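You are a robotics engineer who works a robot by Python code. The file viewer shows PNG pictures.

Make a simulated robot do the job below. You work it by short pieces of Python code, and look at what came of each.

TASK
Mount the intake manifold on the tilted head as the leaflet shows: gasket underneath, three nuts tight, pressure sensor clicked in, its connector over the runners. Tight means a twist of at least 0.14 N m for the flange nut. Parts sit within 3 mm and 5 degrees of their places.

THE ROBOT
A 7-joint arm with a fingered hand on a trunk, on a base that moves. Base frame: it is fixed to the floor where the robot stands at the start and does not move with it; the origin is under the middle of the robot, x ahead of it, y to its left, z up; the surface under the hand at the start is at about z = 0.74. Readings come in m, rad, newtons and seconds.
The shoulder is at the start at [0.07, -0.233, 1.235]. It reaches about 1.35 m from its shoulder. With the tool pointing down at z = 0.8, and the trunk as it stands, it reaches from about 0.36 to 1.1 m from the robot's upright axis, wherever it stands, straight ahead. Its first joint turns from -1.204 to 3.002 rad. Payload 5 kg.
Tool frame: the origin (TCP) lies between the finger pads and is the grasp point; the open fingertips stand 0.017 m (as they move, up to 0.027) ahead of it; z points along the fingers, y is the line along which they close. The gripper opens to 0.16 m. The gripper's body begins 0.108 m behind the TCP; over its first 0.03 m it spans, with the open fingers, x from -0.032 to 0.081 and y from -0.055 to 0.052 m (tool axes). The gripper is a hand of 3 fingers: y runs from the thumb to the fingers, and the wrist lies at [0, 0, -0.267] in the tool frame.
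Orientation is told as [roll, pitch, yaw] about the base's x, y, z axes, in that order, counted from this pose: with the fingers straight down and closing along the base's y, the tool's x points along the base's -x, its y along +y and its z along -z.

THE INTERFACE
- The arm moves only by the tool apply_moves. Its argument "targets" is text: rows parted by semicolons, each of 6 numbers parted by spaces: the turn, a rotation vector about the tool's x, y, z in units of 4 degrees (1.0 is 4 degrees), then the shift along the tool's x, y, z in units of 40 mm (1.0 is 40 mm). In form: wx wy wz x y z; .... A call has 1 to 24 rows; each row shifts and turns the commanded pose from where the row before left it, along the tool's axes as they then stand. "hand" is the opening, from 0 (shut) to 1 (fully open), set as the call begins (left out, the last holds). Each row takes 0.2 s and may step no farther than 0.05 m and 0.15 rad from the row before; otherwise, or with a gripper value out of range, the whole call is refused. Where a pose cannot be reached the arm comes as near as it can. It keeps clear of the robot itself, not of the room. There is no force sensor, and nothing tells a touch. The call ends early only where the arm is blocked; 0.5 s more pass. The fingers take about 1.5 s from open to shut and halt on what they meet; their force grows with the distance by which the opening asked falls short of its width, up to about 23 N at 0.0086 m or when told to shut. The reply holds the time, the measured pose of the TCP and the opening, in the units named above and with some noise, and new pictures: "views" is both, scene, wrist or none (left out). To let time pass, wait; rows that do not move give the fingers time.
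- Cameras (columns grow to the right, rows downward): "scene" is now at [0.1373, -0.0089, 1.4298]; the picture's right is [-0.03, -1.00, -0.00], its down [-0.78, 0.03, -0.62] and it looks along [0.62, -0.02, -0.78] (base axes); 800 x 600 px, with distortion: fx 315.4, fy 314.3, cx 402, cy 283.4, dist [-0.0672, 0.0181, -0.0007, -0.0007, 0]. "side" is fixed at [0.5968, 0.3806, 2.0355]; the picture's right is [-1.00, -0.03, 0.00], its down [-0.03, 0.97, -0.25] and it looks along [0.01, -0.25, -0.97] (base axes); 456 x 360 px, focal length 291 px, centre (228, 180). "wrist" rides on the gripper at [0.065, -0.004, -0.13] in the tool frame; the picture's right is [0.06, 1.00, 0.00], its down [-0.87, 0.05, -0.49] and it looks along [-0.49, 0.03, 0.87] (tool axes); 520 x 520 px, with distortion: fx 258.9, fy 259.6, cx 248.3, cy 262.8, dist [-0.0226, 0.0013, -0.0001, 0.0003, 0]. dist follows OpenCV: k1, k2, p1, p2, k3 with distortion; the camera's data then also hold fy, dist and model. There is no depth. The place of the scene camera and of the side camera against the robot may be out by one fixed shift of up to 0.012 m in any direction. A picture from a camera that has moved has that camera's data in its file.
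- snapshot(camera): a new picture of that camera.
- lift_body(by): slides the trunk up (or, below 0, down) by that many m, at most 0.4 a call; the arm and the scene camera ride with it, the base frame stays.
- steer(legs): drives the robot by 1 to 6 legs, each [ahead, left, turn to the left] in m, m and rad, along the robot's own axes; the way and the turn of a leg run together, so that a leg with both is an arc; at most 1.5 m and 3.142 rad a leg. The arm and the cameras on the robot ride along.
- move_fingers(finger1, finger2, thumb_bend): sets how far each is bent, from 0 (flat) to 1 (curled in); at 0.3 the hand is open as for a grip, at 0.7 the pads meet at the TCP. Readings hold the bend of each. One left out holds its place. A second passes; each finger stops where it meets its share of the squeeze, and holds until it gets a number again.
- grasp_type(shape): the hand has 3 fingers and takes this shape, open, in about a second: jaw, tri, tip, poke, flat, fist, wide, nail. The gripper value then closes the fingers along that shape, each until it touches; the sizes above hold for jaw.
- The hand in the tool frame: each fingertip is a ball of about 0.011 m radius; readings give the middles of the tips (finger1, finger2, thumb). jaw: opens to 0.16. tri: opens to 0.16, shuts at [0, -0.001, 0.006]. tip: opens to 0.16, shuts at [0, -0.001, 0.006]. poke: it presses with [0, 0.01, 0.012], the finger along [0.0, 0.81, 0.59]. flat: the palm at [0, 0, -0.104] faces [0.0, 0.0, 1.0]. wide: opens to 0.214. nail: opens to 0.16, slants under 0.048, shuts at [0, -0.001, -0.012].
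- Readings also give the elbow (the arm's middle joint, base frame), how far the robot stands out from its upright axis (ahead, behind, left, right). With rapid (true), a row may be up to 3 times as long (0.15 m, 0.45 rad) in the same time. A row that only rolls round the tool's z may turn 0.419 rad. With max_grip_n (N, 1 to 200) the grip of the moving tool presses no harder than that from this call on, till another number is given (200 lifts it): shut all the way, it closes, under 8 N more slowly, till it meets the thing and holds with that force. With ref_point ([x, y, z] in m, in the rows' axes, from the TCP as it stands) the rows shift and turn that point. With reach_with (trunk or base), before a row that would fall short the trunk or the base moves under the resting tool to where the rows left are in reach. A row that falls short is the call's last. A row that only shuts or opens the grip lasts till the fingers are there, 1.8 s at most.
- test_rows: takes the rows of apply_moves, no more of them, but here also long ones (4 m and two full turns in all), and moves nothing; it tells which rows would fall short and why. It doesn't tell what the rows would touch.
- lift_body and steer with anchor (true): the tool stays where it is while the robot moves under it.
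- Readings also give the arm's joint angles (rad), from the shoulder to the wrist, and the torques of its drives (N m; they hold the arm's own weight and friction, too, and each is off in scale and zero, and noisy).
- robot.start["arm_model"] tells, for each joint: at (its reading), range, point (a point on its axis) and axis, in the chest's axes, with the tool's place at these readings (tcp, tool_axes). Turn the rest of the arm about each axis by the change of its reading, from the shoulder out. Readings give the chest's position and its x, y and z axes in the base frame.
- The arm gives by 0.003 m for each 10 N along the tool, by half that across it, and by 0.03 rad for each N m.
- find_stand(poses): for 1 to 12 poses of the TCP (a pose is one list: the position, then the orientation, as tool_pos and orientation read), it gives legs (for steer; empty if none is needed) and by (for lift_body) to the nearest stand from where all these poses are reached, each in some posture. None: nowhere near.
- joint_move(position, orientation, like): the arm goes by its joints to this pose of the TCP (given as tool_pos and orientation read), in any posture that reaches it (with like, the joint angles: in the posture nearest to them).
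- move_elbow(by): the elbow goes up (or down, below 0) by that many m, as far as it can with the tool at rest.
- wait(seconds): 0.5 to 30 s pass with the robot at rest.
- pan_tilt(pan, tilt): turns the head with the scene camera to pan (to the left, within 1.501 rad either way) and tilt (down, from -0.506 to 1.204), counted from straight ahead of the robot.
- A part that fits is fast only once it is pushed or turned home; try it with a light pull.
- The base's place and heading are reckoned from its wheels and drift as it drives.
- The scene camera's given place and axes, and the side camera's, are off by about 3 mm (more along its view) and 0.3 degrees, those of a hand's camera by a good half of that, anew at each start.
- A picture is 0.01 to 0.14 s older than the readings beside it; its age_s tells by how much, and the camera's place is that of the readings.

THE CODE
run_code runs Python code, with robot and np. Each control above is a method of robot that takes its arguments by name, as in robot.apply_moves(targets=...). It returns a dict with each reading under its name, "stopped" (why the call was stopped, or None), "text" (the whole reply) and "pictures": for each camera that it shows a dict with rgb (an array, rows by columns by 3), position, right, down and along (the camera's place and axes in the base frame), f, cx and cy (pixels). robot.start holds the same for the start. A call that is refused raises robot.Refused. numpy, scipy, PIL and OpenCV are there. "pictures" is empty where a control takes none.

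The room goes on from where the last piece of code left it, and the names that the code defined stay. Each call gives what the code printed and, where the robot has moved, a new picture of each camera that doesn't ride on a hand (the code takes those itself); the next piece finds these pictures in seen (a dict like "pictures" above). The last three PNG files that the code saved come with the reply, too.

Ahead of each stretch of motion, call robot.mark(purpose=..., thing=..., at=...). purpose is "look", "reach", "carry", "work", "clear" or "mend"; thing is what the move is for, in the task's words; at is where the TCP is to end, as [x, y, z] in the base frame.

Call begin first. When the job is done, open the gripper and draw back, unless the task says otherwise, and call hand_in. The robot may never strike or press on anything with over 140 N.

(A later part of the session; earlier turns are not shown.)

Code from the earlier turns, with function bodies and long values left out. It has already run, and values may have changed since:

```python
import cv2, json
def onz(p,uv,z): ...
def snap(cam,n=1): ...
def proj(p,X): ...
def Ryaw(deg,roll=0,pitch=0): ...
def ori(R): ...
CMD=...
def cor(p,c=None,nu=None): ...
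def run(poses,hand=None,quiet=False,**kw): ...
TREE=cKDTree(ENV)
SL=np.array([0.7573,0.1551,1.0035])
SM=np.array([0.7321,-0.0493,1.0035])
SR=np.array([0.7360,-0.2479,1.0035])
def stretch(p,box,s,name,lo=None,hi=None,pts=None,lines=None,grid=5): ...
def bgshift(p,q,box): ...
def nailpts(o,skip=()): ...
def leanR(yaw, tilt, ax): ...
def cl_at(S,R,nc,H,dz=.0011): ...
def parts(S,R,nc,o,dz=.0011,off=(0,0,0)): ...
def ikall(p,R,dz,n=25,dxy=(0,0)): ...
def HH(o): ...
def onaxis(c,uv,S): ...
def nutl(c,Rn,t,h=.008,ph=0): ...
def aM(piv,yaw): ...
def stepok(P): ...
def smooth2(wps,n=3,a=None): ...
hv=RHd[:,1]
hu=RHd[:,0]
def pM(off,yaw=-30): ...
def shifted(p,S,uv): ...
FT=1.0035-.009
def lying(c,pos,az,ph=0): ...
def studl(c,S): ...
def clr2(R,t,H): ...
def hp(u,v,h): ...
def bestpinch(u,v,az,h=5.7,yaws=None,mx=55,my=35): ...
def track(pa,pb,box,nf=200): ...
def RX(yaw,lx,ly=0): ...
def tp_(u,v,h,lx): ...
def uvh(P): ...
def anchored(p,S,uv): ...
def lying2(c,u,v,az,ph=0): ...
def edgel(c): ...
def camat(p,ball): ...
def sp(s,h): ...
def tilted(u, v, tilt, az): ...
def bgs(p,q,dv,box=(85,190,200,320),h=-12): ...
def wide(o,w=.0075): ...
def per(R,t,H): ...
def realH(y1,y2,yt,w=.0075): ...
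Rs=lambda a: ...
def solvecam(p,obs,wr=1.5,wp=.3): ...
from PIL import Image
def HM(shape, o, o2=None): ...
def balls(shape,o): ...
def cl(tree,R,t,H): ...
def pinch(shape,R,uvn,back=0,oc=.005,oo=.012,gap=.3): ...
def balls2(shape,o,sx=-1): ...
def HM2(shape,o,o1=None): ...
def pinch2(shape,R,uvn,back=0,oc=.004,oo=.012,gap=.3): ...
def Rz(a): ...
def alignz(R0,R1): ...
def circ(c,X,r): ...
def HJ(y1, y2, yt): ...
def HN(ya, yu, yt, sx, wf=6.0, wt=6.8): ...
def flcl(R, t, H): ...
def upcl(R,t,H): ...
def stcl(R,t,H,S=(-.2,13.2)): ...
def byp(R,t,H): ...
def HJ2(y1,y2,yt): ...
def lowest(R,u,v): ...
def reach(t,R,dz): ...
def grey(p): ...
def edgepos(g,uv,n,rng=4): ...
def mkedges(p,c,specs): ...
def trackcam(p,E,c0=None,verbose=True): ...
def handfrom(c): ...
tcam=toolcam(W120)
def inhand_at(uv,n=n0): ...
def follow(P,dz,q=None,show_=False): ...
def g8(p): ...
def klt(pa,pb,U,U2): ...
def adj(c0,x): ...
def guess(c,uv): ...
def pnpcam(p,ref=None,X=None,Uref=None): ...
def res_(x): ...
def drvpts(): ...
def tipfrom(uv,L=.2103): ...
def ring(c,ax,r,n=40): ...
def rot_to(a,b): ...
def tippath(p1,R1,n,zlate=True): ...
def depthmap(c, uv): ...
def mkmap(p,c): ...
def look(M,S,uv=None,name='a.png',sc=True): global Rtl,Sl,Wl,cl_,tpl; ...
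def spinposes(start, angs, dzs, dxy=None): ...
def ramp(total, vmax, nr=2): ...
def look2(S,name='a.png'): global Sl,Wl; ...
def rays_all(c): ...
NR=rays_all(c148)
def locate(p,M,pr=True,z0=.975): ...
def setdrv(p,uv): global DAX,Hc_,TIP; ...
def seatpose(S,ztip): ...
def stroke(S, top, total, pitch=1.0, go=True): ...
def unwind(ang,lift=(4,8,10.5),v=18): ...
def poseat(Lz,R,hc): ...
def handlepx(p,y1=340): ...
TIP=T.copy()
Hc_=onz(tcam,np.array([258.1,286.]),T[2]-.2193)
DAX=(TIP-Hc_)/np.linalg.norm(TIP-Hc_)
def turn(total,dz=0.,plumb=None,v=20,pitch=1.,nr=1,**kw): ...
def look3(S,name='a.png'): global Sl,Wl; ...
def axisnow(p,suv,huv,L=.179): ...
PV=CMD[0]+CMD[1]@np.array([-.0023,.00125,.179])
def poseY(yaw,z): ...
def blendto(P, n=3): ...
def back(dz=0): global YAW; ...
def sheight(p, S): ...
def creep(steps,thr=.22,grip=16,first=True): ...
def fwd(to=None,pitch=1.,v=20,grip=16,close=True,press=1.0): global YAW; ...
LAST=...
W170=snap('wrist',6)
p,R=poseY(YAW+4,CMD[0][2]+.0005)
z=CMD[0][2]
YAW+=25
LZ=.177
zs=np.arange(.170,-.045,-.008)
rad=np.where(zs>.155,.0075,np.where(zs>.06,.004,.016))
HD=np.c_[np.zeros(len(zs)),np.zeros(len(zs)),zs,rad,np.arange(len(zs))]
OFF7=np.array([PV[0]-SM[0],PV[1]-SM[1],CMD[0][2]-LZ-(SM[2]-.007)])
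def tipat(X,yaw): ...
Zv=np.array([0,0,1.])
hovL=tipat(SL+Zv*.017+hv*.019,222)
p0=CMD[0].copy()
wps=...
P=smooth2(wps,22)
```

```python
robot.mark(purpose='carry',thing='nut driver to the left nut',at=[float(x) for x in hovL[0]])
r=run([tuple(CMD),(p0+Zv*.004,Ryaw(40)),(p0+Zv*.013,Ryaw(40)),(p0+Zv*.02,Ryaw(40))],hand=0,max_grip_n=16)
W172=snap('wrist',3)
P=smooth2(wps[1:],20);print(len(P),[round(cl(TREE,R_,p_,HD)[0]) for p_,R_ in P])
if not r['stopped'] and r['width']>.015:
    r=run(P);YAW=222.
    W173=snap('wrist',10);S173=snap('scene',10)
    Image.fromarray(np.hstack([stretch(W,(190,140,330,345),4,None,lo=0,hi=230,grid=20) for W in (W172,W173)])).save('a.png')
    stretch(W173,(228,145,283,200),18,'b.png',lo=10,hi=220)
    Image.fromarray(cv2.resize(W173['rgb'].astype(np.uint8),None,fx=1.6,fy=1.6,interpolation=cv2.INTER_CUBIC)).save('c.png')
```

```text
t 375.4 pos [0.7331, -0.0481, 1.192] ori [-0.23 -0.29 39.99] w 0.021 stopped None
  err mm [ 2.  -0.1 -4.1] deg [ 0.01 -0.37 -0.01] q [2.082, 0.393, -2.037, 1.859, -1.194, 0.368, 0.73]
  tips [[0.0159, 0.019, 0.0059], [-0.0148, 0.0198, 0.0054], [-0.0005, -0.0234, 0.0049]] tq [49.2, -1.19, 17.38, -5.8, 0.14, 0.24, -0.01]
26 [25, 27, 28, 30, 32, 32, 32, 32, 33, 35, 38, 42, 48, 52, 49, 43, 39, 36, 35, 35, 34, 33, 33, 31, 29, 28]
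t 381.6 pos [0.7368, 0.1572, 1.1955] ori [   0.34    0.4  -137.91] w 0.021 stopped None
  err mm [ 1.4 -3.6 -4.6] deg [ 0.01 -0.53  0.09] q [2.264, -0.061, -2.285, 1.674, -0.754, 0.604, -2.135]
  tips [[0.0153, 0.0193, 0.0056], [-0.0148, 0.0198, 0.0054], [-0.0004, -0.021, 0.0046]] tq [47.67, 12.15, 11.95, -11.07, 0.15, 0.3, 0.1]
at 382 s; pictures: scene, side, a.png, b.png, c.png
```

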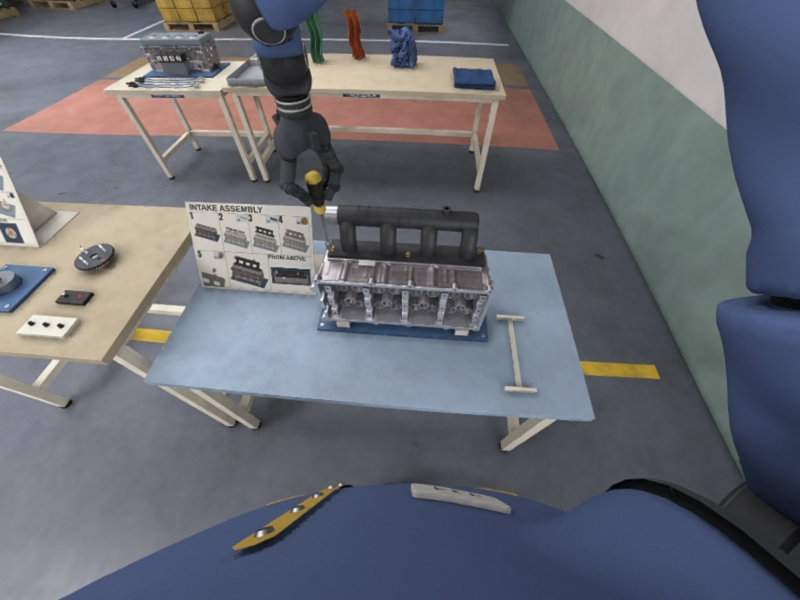

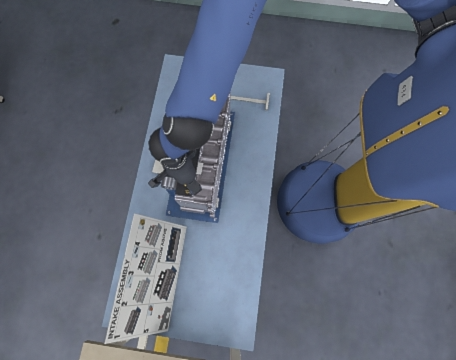

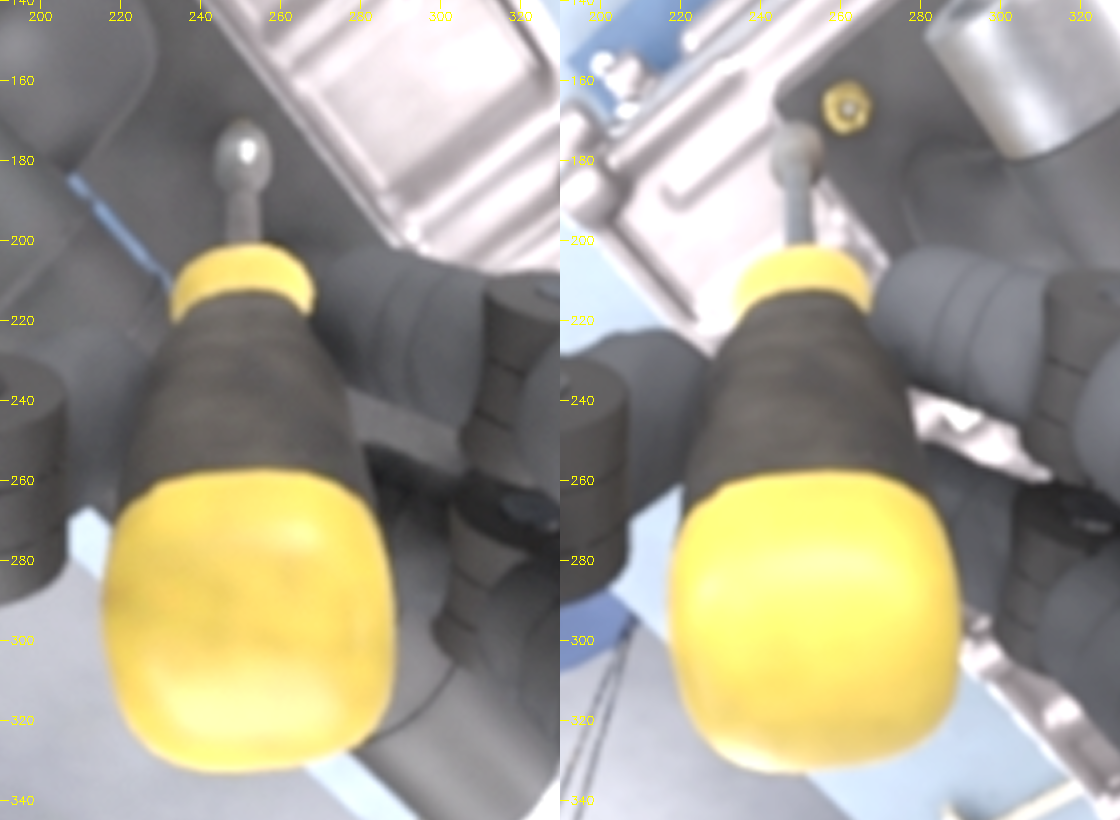

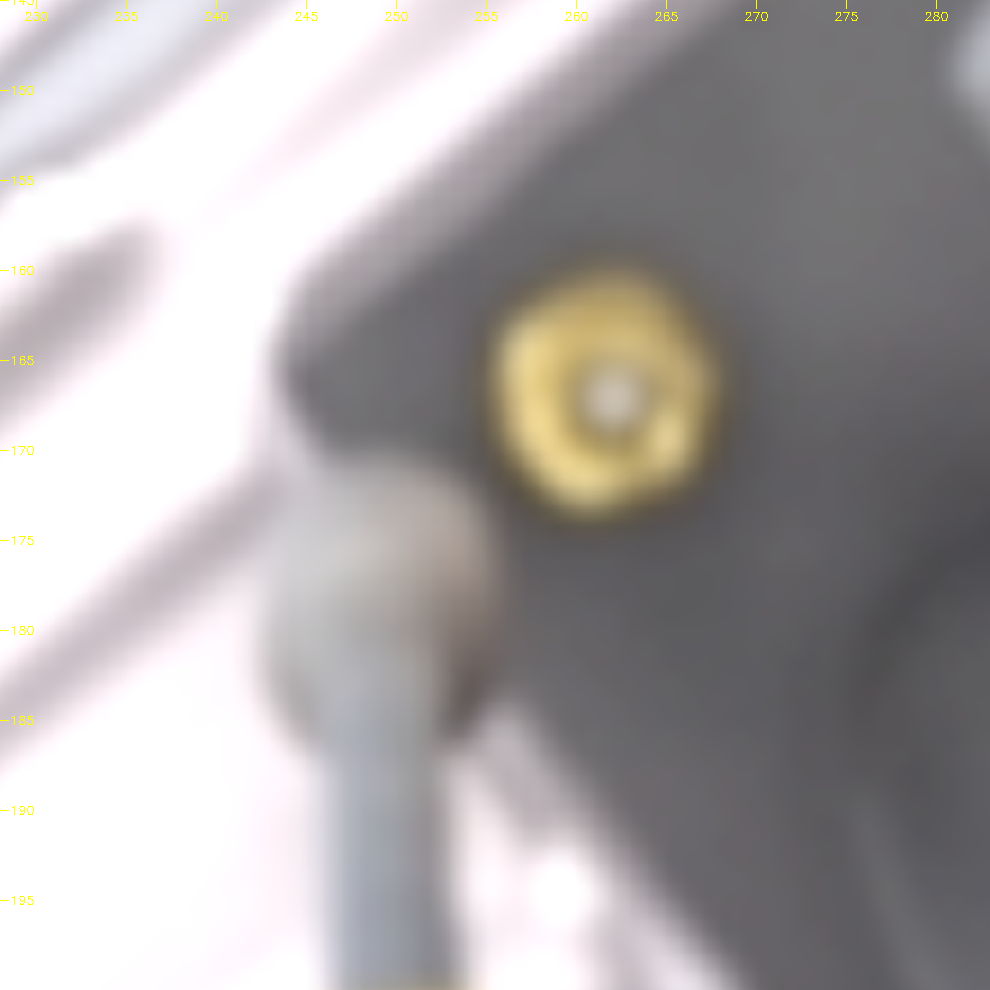

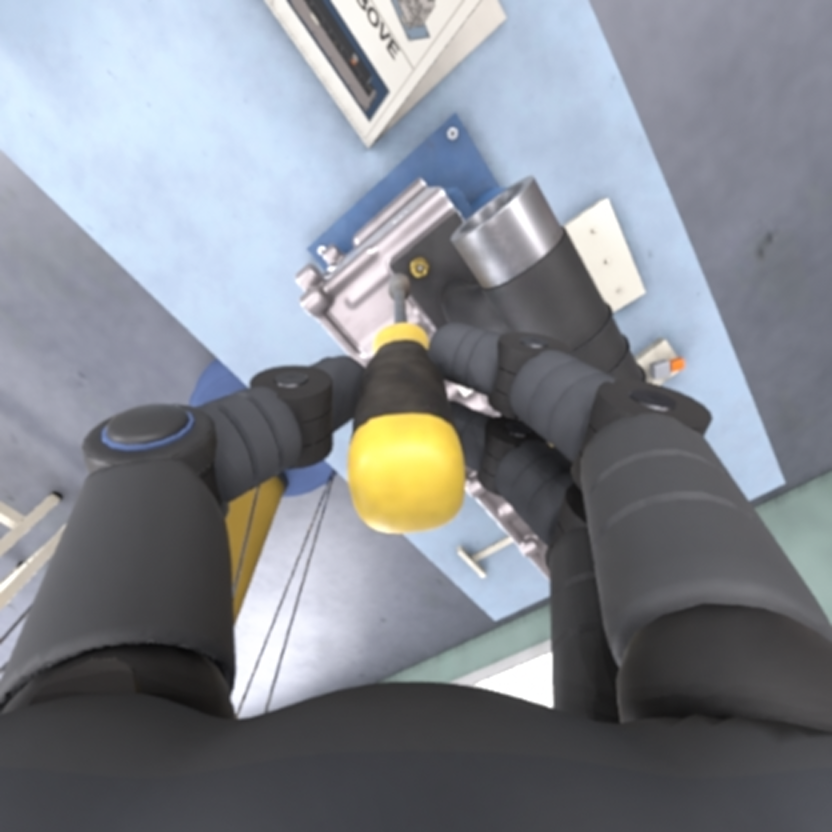

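```python
def tipfrom(uv,L=None): return onz(tcam,np.array(uv,float),LZ if L is None else L)
def setdrv2(suv,huv):
    global TIP,DAX,Hc_
    TIP=tipfrom(suv);Hc_=onz(tcam,np.array(huv,float),LZ-.2193);DAX=(TIP-Hc_)/np.linalg.norm(TIP-Hc_);print('TIP',(TIP*1e3).round(1),'handle',(Hc_*1e3).round(1))
LZ=.176
c173,tpl,Rtl=anchored(W173,SL,(262.0,167.0));print('cmd-true',(CMD[0]-tpl)*1e3)
setdrv2((249.3,176.9),(253.7,294.5))
print((tpl+Rtl@TIP-SL)*1e3,Rtl@DAX)
ML=mkmap(W173,c173);ML['c']=c173;print(np.bincount(ML['k']))
cs=dict(cor(S173));Tw=tpl+Rtl@TIP;aw=Rtl@DAX;u=proj(cs,SL);x0,y0=int(u[0])-20,int(u[1])-25
L=[(proj(cs,ring(Tw,aw,.0072)),(255,0,0)),(proj(cs,ring(Tw-aw*.02,aw,.0072)),(0,255,0)),(proj(cs,ring(SL-[0,0,.003],Zv,.007)),(255,0,255))]
stretch(S173,(x0,y0,x0+35,y0+35),20,'b.png',lines=L)
a=seatpose(SL,4.2+2.5)
robot.mark(purpose='reach',thing='left nut with the nut driver',at=[float(x) for x in a[0]])
r=run(tippath(a[0],a[1],5))
W174=look(ML,SL);S174=Sl
```

```text
cmd-true [-0.7808  3.5342  4.91  ]
TIP [  3.7   0.5 176. ] handle [ -0.2   2.  -43.3]
[-16.6818   4.6587  15.6883] [ 0.0162  0.0193 -0.9997]
[ 4  5  5 64  2]
t 382.9 pos [0.7576, 0.1575, 1.1863] ori [   0.52   -0.92 -137.97] w 0.021 stopped None
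  err mm [ 2.7 -2.  -4.8] deg [ 0.11 -0.59  0.04] q [2.22, -0.068, -2.274, 1.606, -0.819, 0.625, -2.199]
  tips [[0.0153, 0.0193, 0.0056], [-0.0148, 0.0198, 0.0054], [-0.0004, -0.021, 0.0046]] tq [48.88, 10.94, 12.25, -10.68, 0.19, 0.11, 0.17]
pnp [-2.96 -0.78 -1.76  0.01 -0.31 -0.16] 50 0.9 [ 2  3  4 39  2]
cmd-true [0.4 3.8 6.6] tip-stud [0.5 0.1 5.1] nut px [249.  176.8]
at 383 s; pictures: scene, side, b.png, a.png
```

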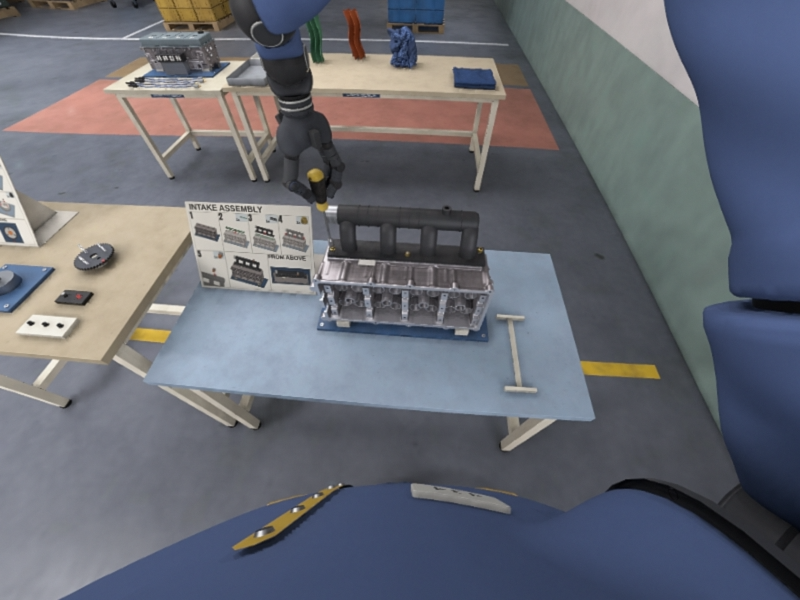

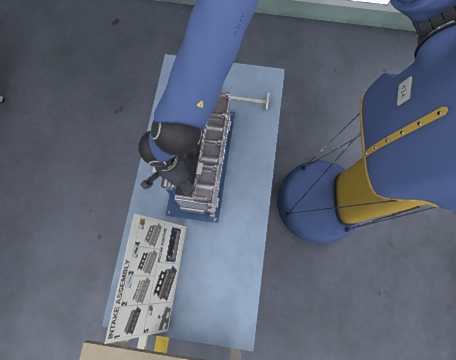

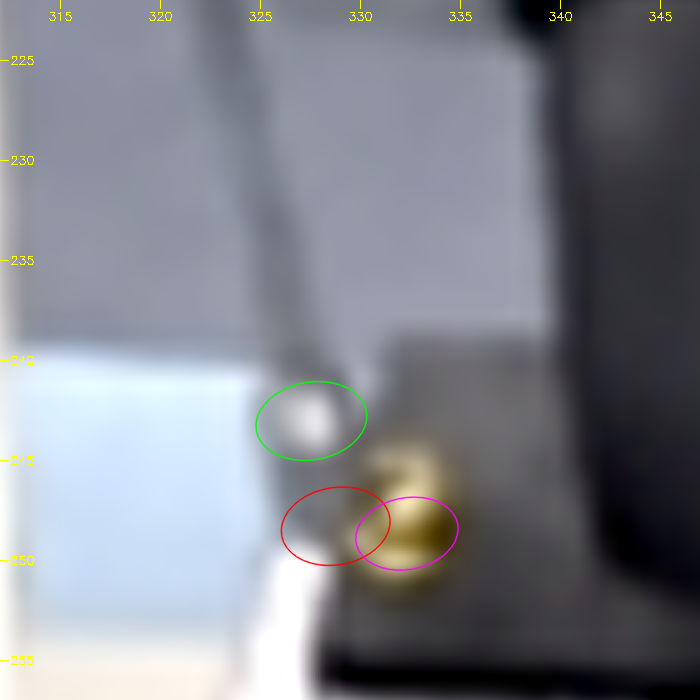

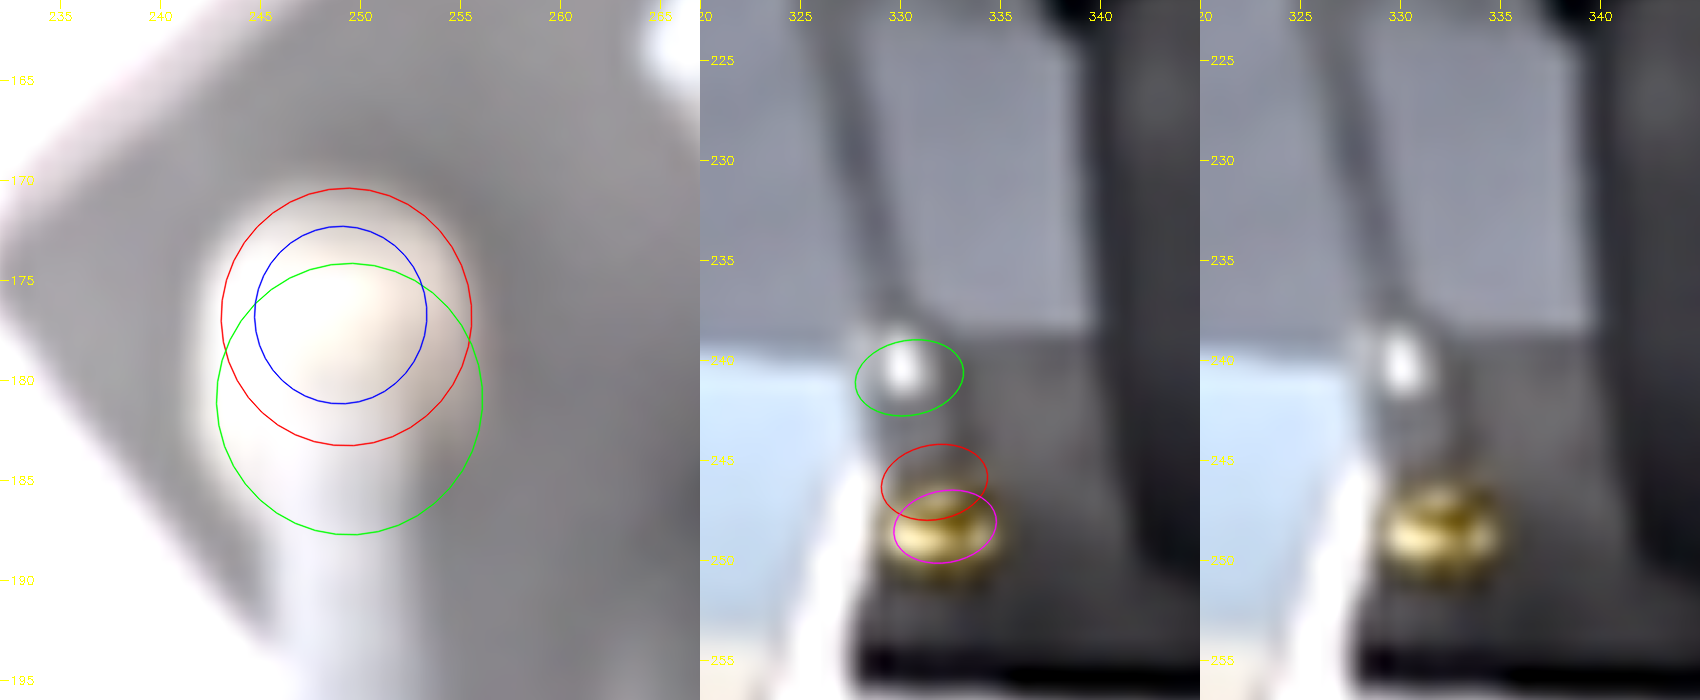

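```python
def local(p,M,S,boxes,z0=.992):
    c0=dict(cor(p));c0['position']=c0['position']+M['off'];cr=M['c']
    D=NR@np.array([c0['right'],c0['down'],c0['along']]);t=(z0-c0['position'][2])/np.minimum(D[:,2],-.05);Xp=c0['position']+D*t[:,None]
    m=proj(cr,Xp).reshape(520,520,2).astype(np.float32)
    wr=cv2.remap(M['p']['rgb'],m[...,0],m[...,1],cv2.INTER_CUBIC,borderMode=cv2.BORDER_REPLICATE)
    out=[]
    for b in boxes:
        sh,cc=bgshift(dict(rgb=wr),p,b);out.append(sh);print(b,sh,cc,'nut px',(proj(c0,S+[0,0,.004])+sh).round(2))
    return wr,c0,out
wr,c0,o_=local(W174,ML,SL,[(222,160,240,190),(215,150,250,168),(200,150,240,200)])
print(proj(tcam,TIP),proj(tcam,TIP+DAX*.0025))
Image.fromarray(np.hstack([stretch(dict(rgb=wr),(205,140,285,210),10,None,lo=0,hi=250,grid=10),stretch(W174,(205,140,285,210),10,None,lo=0,hi=250,grid=10)])).save('a.png')
```

```text
(222, 160, 240, 190) [ 0.77 -1.49] 0.967 nut px [249.29 176.54]
(215, 150, 250, 168) [ 1.79 -2.5 ] 0.98 nut px [250.31 175.53]
(200, 150, 240, 200) [ 2.73 -3.41] 0.91 nut px [251.25 174.62]
[249.3 176.9] [249.282  176.4189]
at 383 s; pictures: a.png
```

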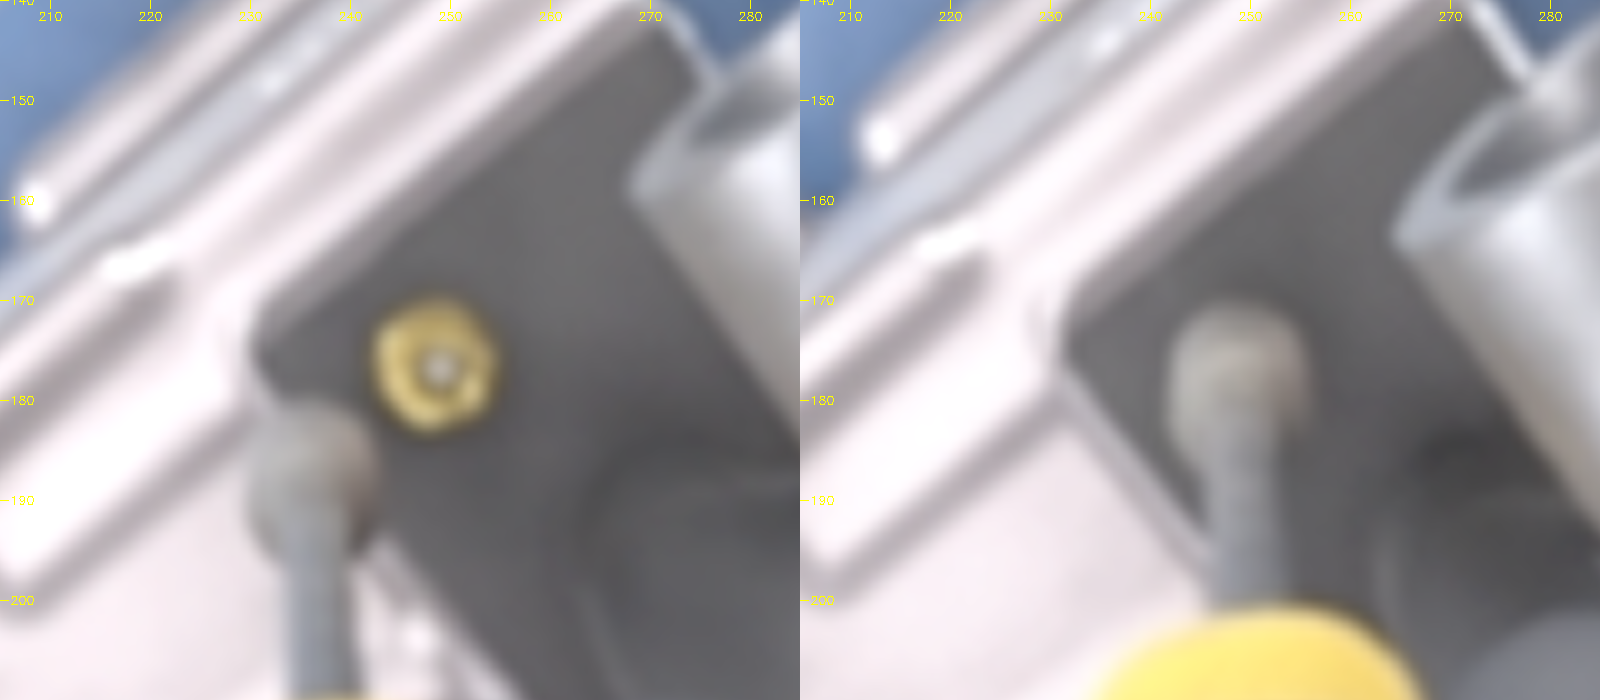

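```python
TIP=tipfrom((248.9,176.7));DAX=(TIP-Hc_)/np.linalg.norm(TIP-Hc_)
st=(CMD[0]+CMD[1][:,1]*.0006,CMD[1].copy())
P=spinposes(st,[0,0,0,4,13,24,36,48,59,66],[-1.2,-2.8,-4.3,-5.2,-6,-6.7,-7.3,-7.8,-8.2,-8.5])
robot.mark(purpose='work',thing='left nut',at=[float(x) for x in P[-1][0]])
r=run(P,rapid=True);YAW-=66
W175=look3(SL);S175=Sl
```

```text
t 385.4 pos [0.7578, 0.1563, 1.1818] ori [ -0.06  -1.03 155.79] w 0.021 stopped None
  err mm [ 1.7 -2.4 -0.8] deg [ 0.08 -0.47 -0.22] q [2.082, 0.023, -2.08, 1.576, -1.063, 0.52, -1.164]
  tips [[0.0146, 0.0178, 0.0066], [-0.0148, 0.0198, 0.0054], [-0.0004, -0.021, 0.0046]] tq [47.0, 7.07, 13.23, -6.55, 0.26, 0.23, -0.04]
at 385 s; pictures: scene, side, a.png
```

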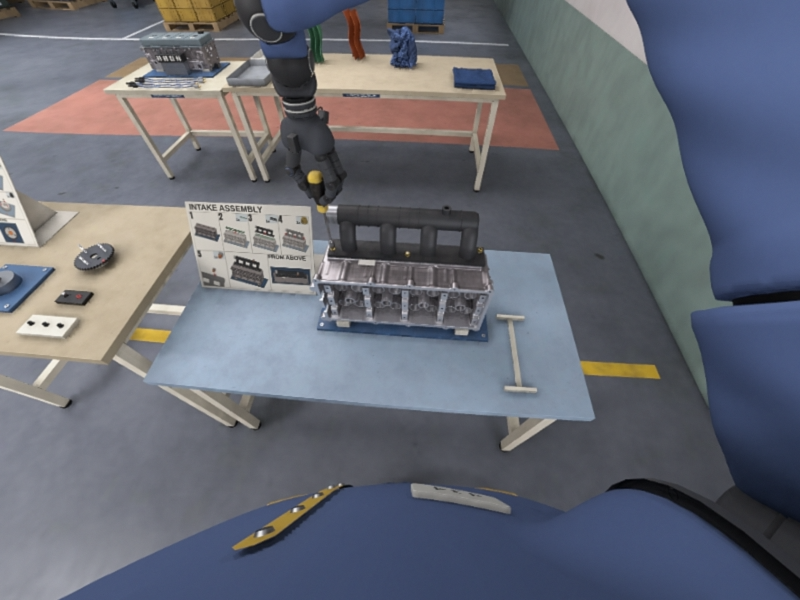

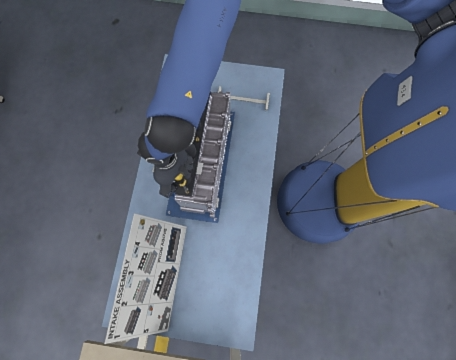

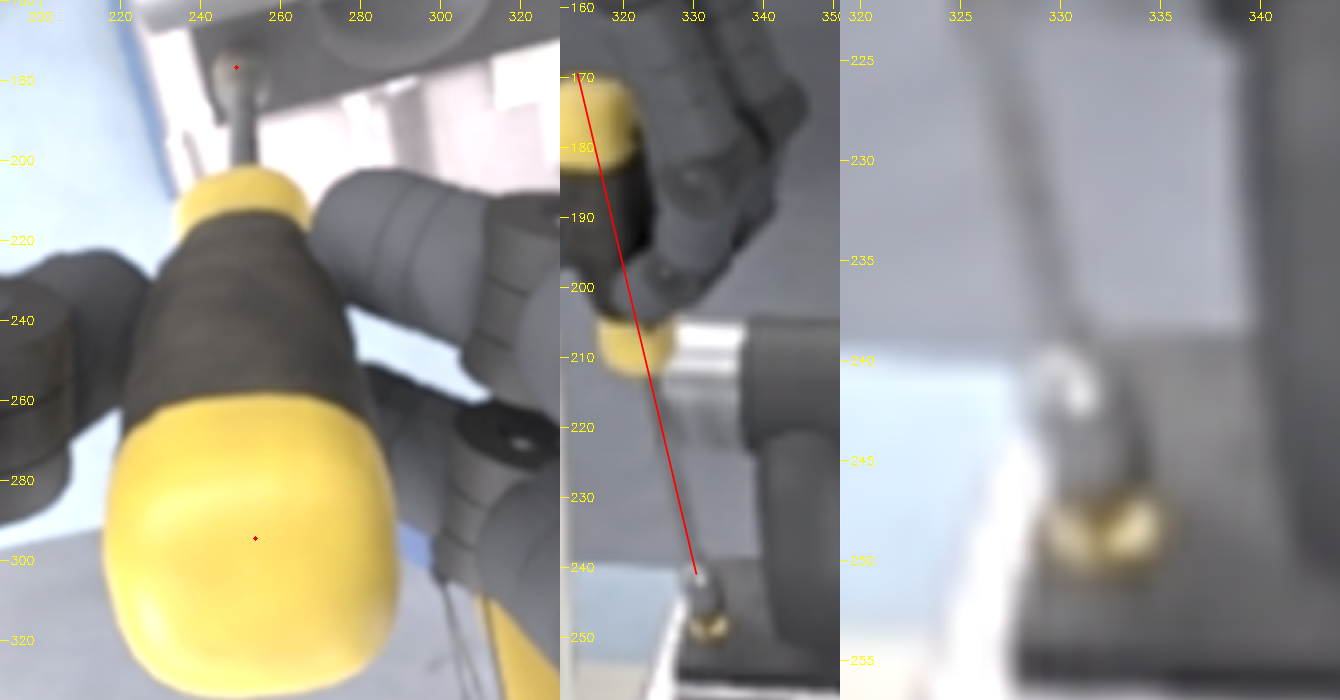

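```python
W175=snap('wrist',12);S175=snap('scene',16)
wr,c0,o_=local(W175,ML,SL,[(222,160,241,195)])
Image.fromarray(np.hstack([stretch(dict(rgb=wr),(215,145,285,205),12,None,lo=0,hi=250,grid=5),stretch(W175,(215,145,285,205),12,None,lo=0,hi=250,grid=5)])).save('a.png')
Image.fromarray(np.hstack([stretch(p,(320,232,345,257),24,None,lo=5,hi=200) for p in (S174,S175)])).save('b.png')
```

```text
(222, 160, 241, 195) [4.31 6.89] 0.817 nut px [255.91 184.49]
at 385 s; pictures: a.png, b.png
```

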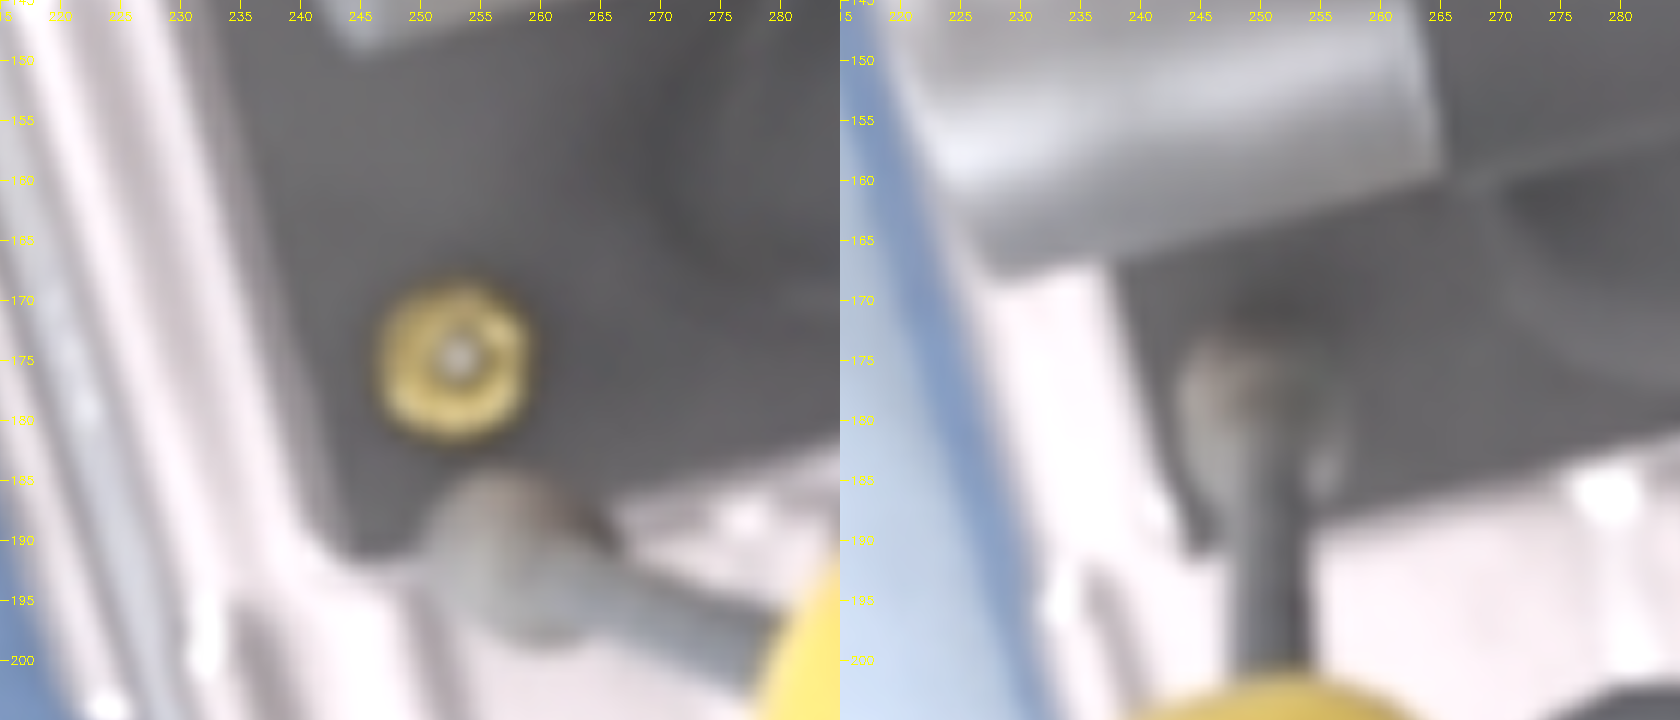

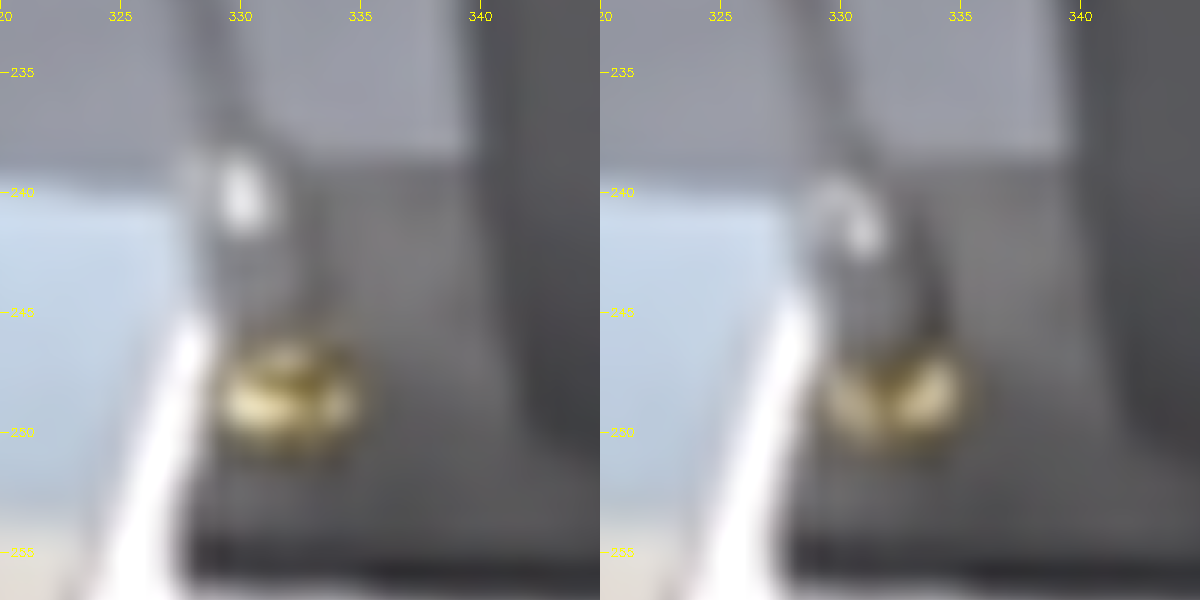

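```python
p0,R0=CMD[0].copy(),CMD[1].copy()
robot.mark(purpose='mend',thing='nut driver on the left nut',at=[float(x) for x in p0+Zv*.007])
r=run([(p0+Zv*.0035,R0),(p0+Zv*.0065+R0[:,1]*.001,R0),(p0+Zv*.007+R0[:,1]*.002,R0)])
W176=snap('wrist',12);S176=snap('scene',16)
def edgeview(p,M,S,name='a.png',suv=None):
    wr,c0,_=local(p,M,S,[],z0=FT);n=proj(c0,S+[0,0,.004]);print('nut px before shift',n.round(2))
    g=cv2.cvtColor(wr,cv2.COLOR_RGB2GRAY).astype(np.float32)
    big=cv2.resize(g,None,fx=8,fy=8,interpolation=cv2.INTER_CUBIC);cs_,_=cv2.findContours((big>130).astype(np.uint8),cv2.RETR_LIST,cv2.CHAIN_APPROX_NONE)
    L=[((c[:,0]+.5)/8,(255,0,0)) for c in cs_ if len(c)>80]+[(proj(c0,ring(S+[0,0,.004],Zv,.005)),(0,0,255))]
    if suv is not None:
        T=tipfrom(suv);L+=[(proj(tcam,ring(T,DAX,.0072)),(255,255,0)),(proj(tcam,ring(T-DAX*.02,DAX,.0072)),(0,255,0))]
    x0,y0=int(n[0])-30,int(n[1])-25
    return stretch(p,(x0,y0,x0+62,y0+52),16,name,lo=0,hi=250,lines=L)
edgeview(W176,ML,SL,suv=(249.5,177.5))
Image.fromarray(np.hstack([stretch(p,(320,232,345,257),24,None,lo=5,hi=200) for p in (S174,S176)])).save('b.png')
```

```text
t 386.4 pos [0.7577, 0.1552, 1.1865] ori [ -0.06  -1.15 156.02] w 0.0209 stopped None
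  err mm [ 2.4 -1.7 -3.1] deg [ 0.12 -0.37  0.01] q [2.094, 0.024, -2.089, 1.581, -1.052, 0.531, -1.164]
  tips [[0.0146, 0.0191, 0.006], [-0.0148, 0.0198, 0.0054], [-0.0004, -0.021, 0.0046]] tq [51.24, 8.45, 15.66, -8.38, 0.3, 0.29, 0.04]
nut px before shift [248.5  178.01]
at 386 s; pictures: scene, side, a.png, b.png
```

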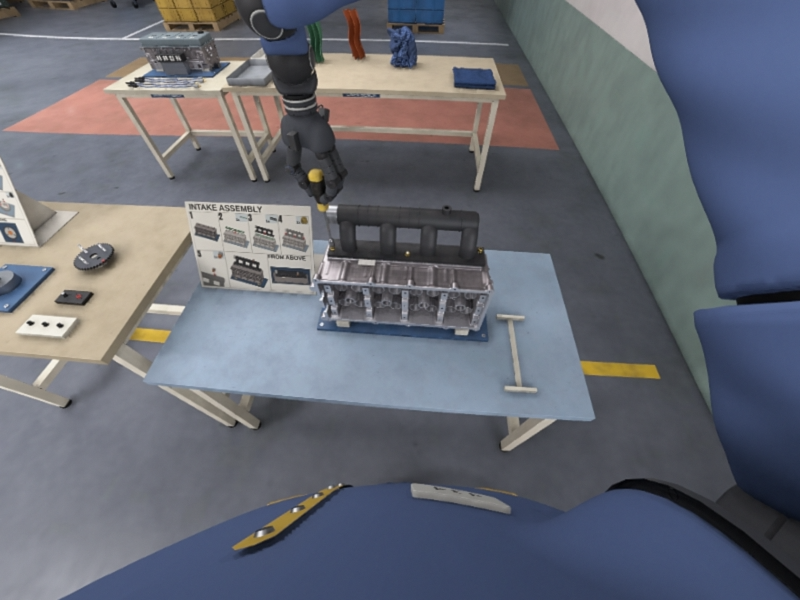

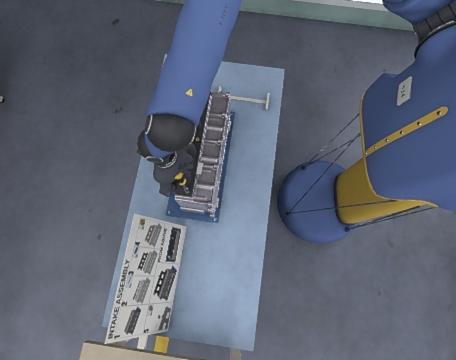

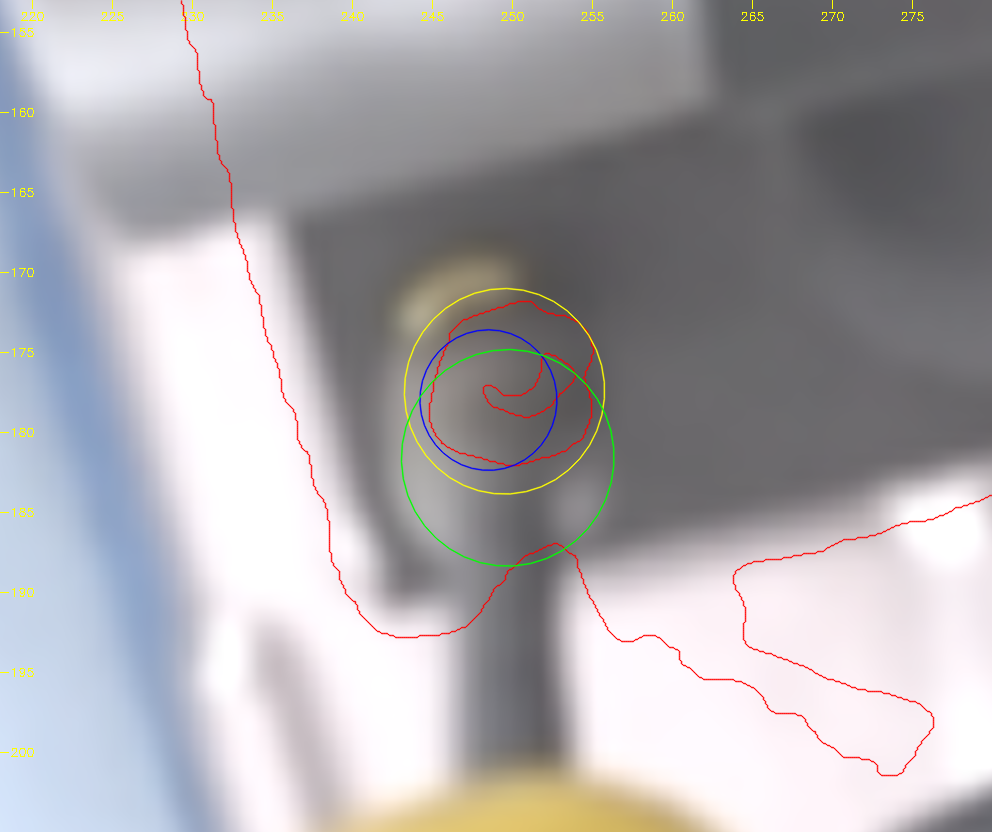

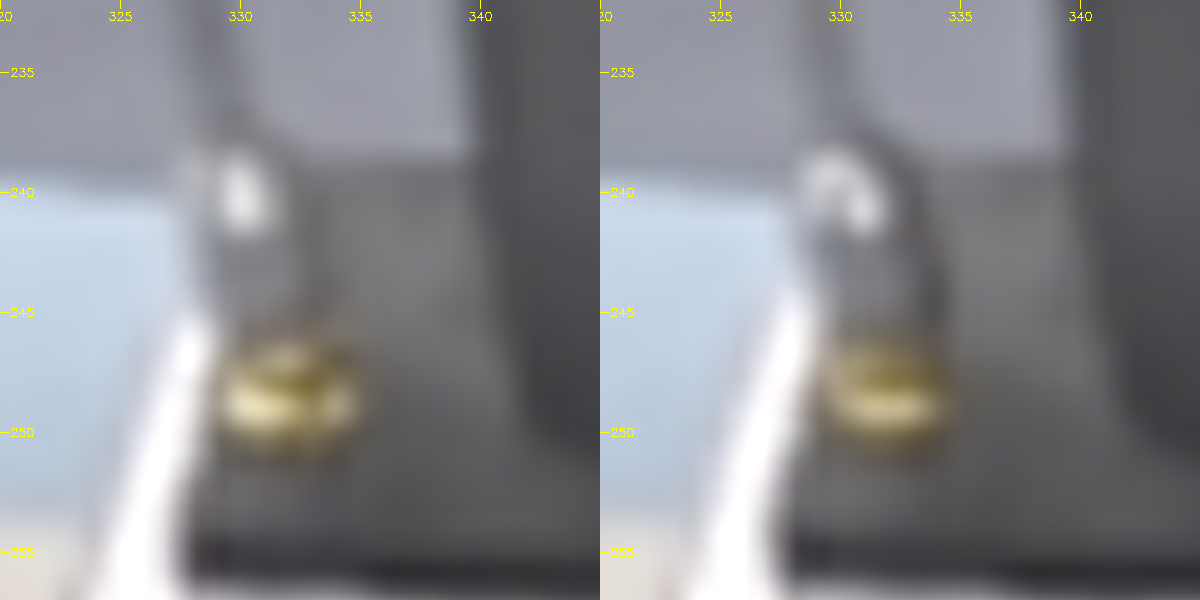

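```python
TIP=tipfrom((249.4,177.8));DAX=(TIP-Hc_)/np.linalg.norm(TIP-Hc_)
p0,R0=CMD[0].copy(),CMD[1].copy();d=np.array([.0014,.0009,0])
r=run([(p0+d-Zv*z*1e-3,R0) for z in (.7,2,3.3,4.5)])
W177=snap('wrist',12);S177=snap('scene',16)
a=edgeview(W177,ML,SL,None,suv=(249.4,177.8))
Image.fromarray(a).save('a.png')
Image.fromarray(np.hstack([stretch(p,(320,232,345,257),24,None,lo=5,hi=200) for p in (S175,S176,S177)])).save('b.png')
```

```text
t 387.7 pos [0.759, 0.1561, 1.1829] ori [ -0.06  -1.03 155.9 ] w 0.0209 stopped None
  err mm [ 2.3 -1.7 -2.2] deg [ 0.08 -0.47 -0.1 ] q [2.089, 0.021, -2.091, 1.578, -1.052, 0.527, -1.164]
  tips [[0.0146, 0.0191, 0.006], [-0.0148, 0.0198, 0.0054], [-0.0004, -0.021, 0.0046]] tq [50.5, 7.59, 14.85, -8.36, 0.04, 0.28, 0.04]
nut px before shift [250.13 178.12]
at 388 s; pictures: scene, side, a.png, b.png
```

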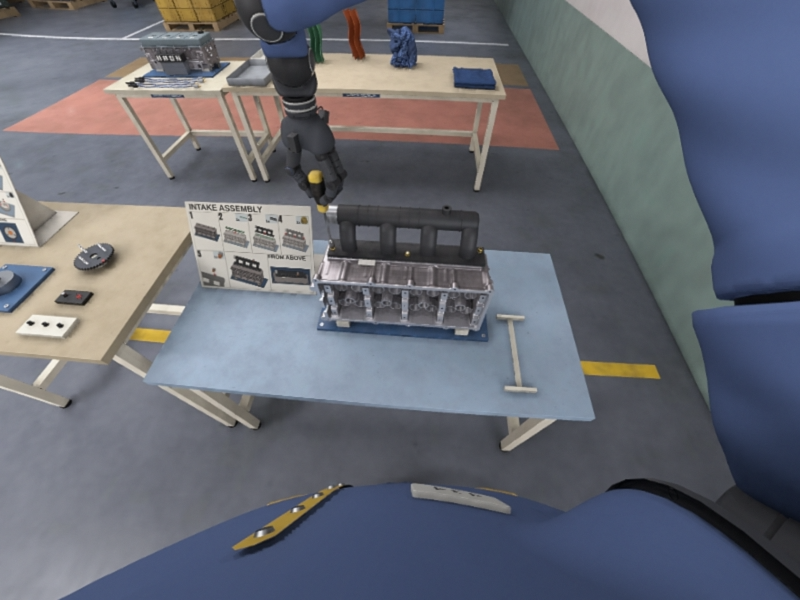

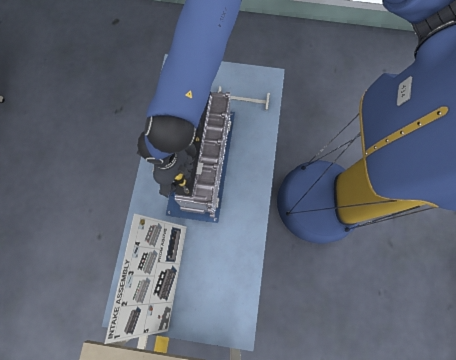

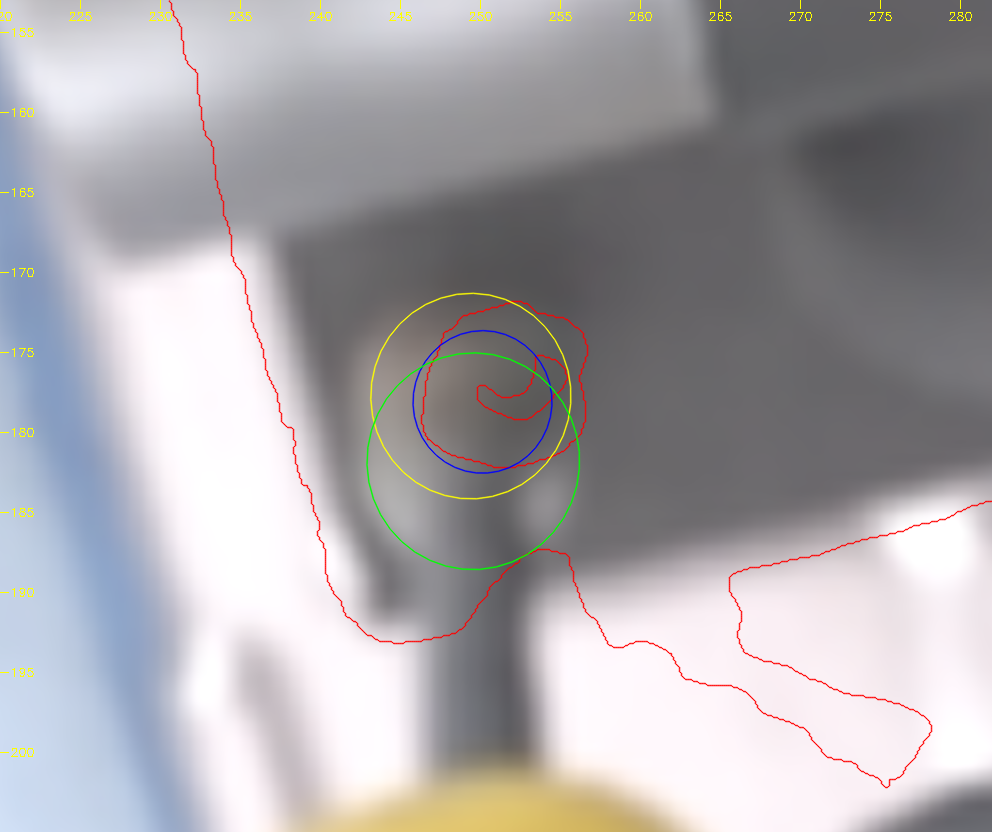

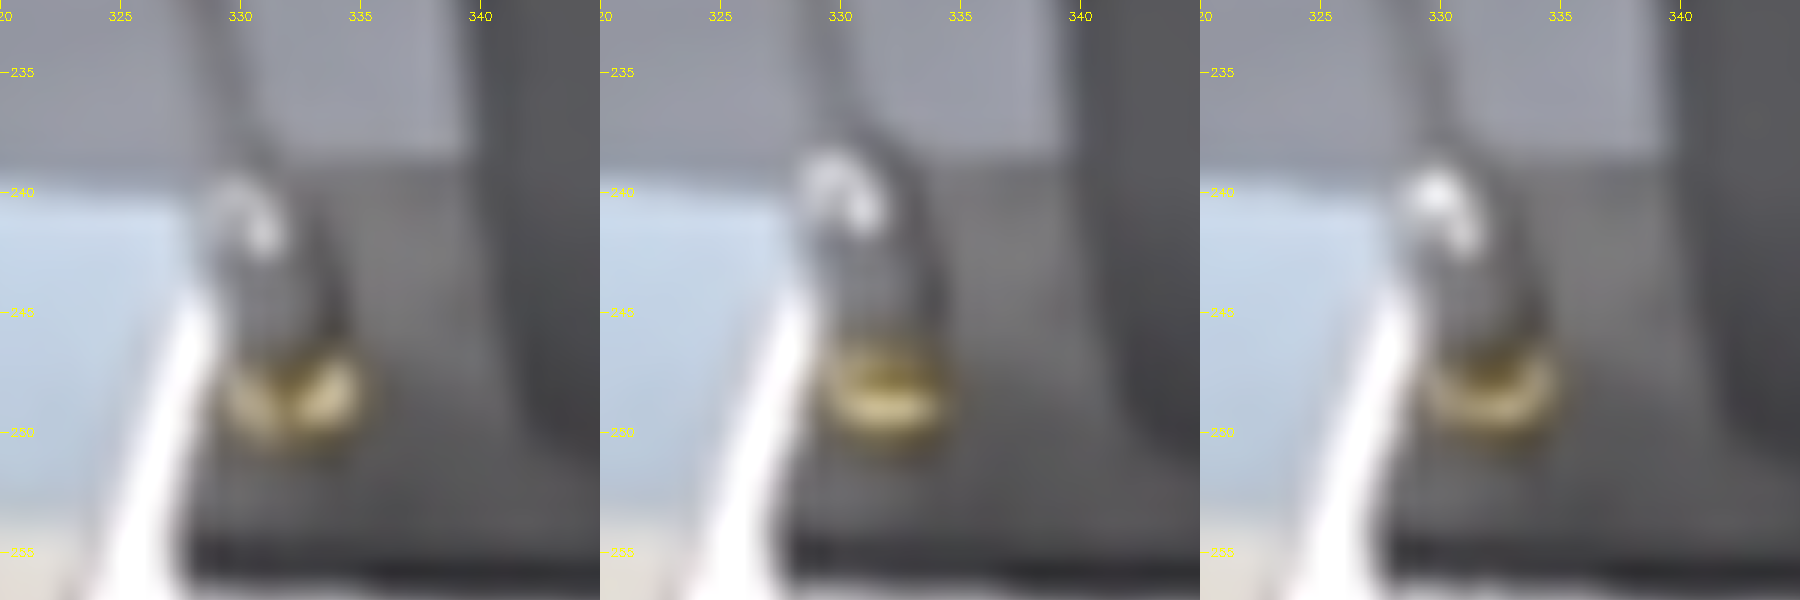

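```python
TIPp=TIP.copy();TIP=TIP+np.array([-.0012,0,0])
P=spinposes(CMD,[5,14,24,34,44,54,64,74,84,94,102,106],[-.1,-.3,-.5,-.7,-.9,-1.1,-1.4,-1.9,-2.5,-3.1,-3.7,-4.0])
robot.mark(purpose='work',thing='left nut',at=[float(x) for x in P[-1][0]])
r=run(P,rapid=True);YAW-=106
W178=look3(SL);S178=Sl
Image.fromarray(np.hstack([stretch(p,(320,232,345,257),24,None,lo=5,hi=200) for p in (S177,S178)])).save('b.png')
```

```text
t 391.2 pos [0.7534, 0.1549, 1.1774] ori [ 0.   -1.89 50.02] w 0.0209 stopped None
  err mm [ 0.7  0.1 -3.7] deg [ 0.22 -0.45  0.02] q [1.976, 0.087, -1.918, 1.602, -1.222, 0.368, 0.644]
  tips [[0.0154, 0.0177, 0.0055], [-0.0148, 0.0198, 0.0054], [-0.0004, -0.021, 0.0046]] tq [52.26, 5.35, 16.98, -5.86, 0.11, 0.35, 0.11]
at 391 s; pictures: scene, side, a.png, b.png
```

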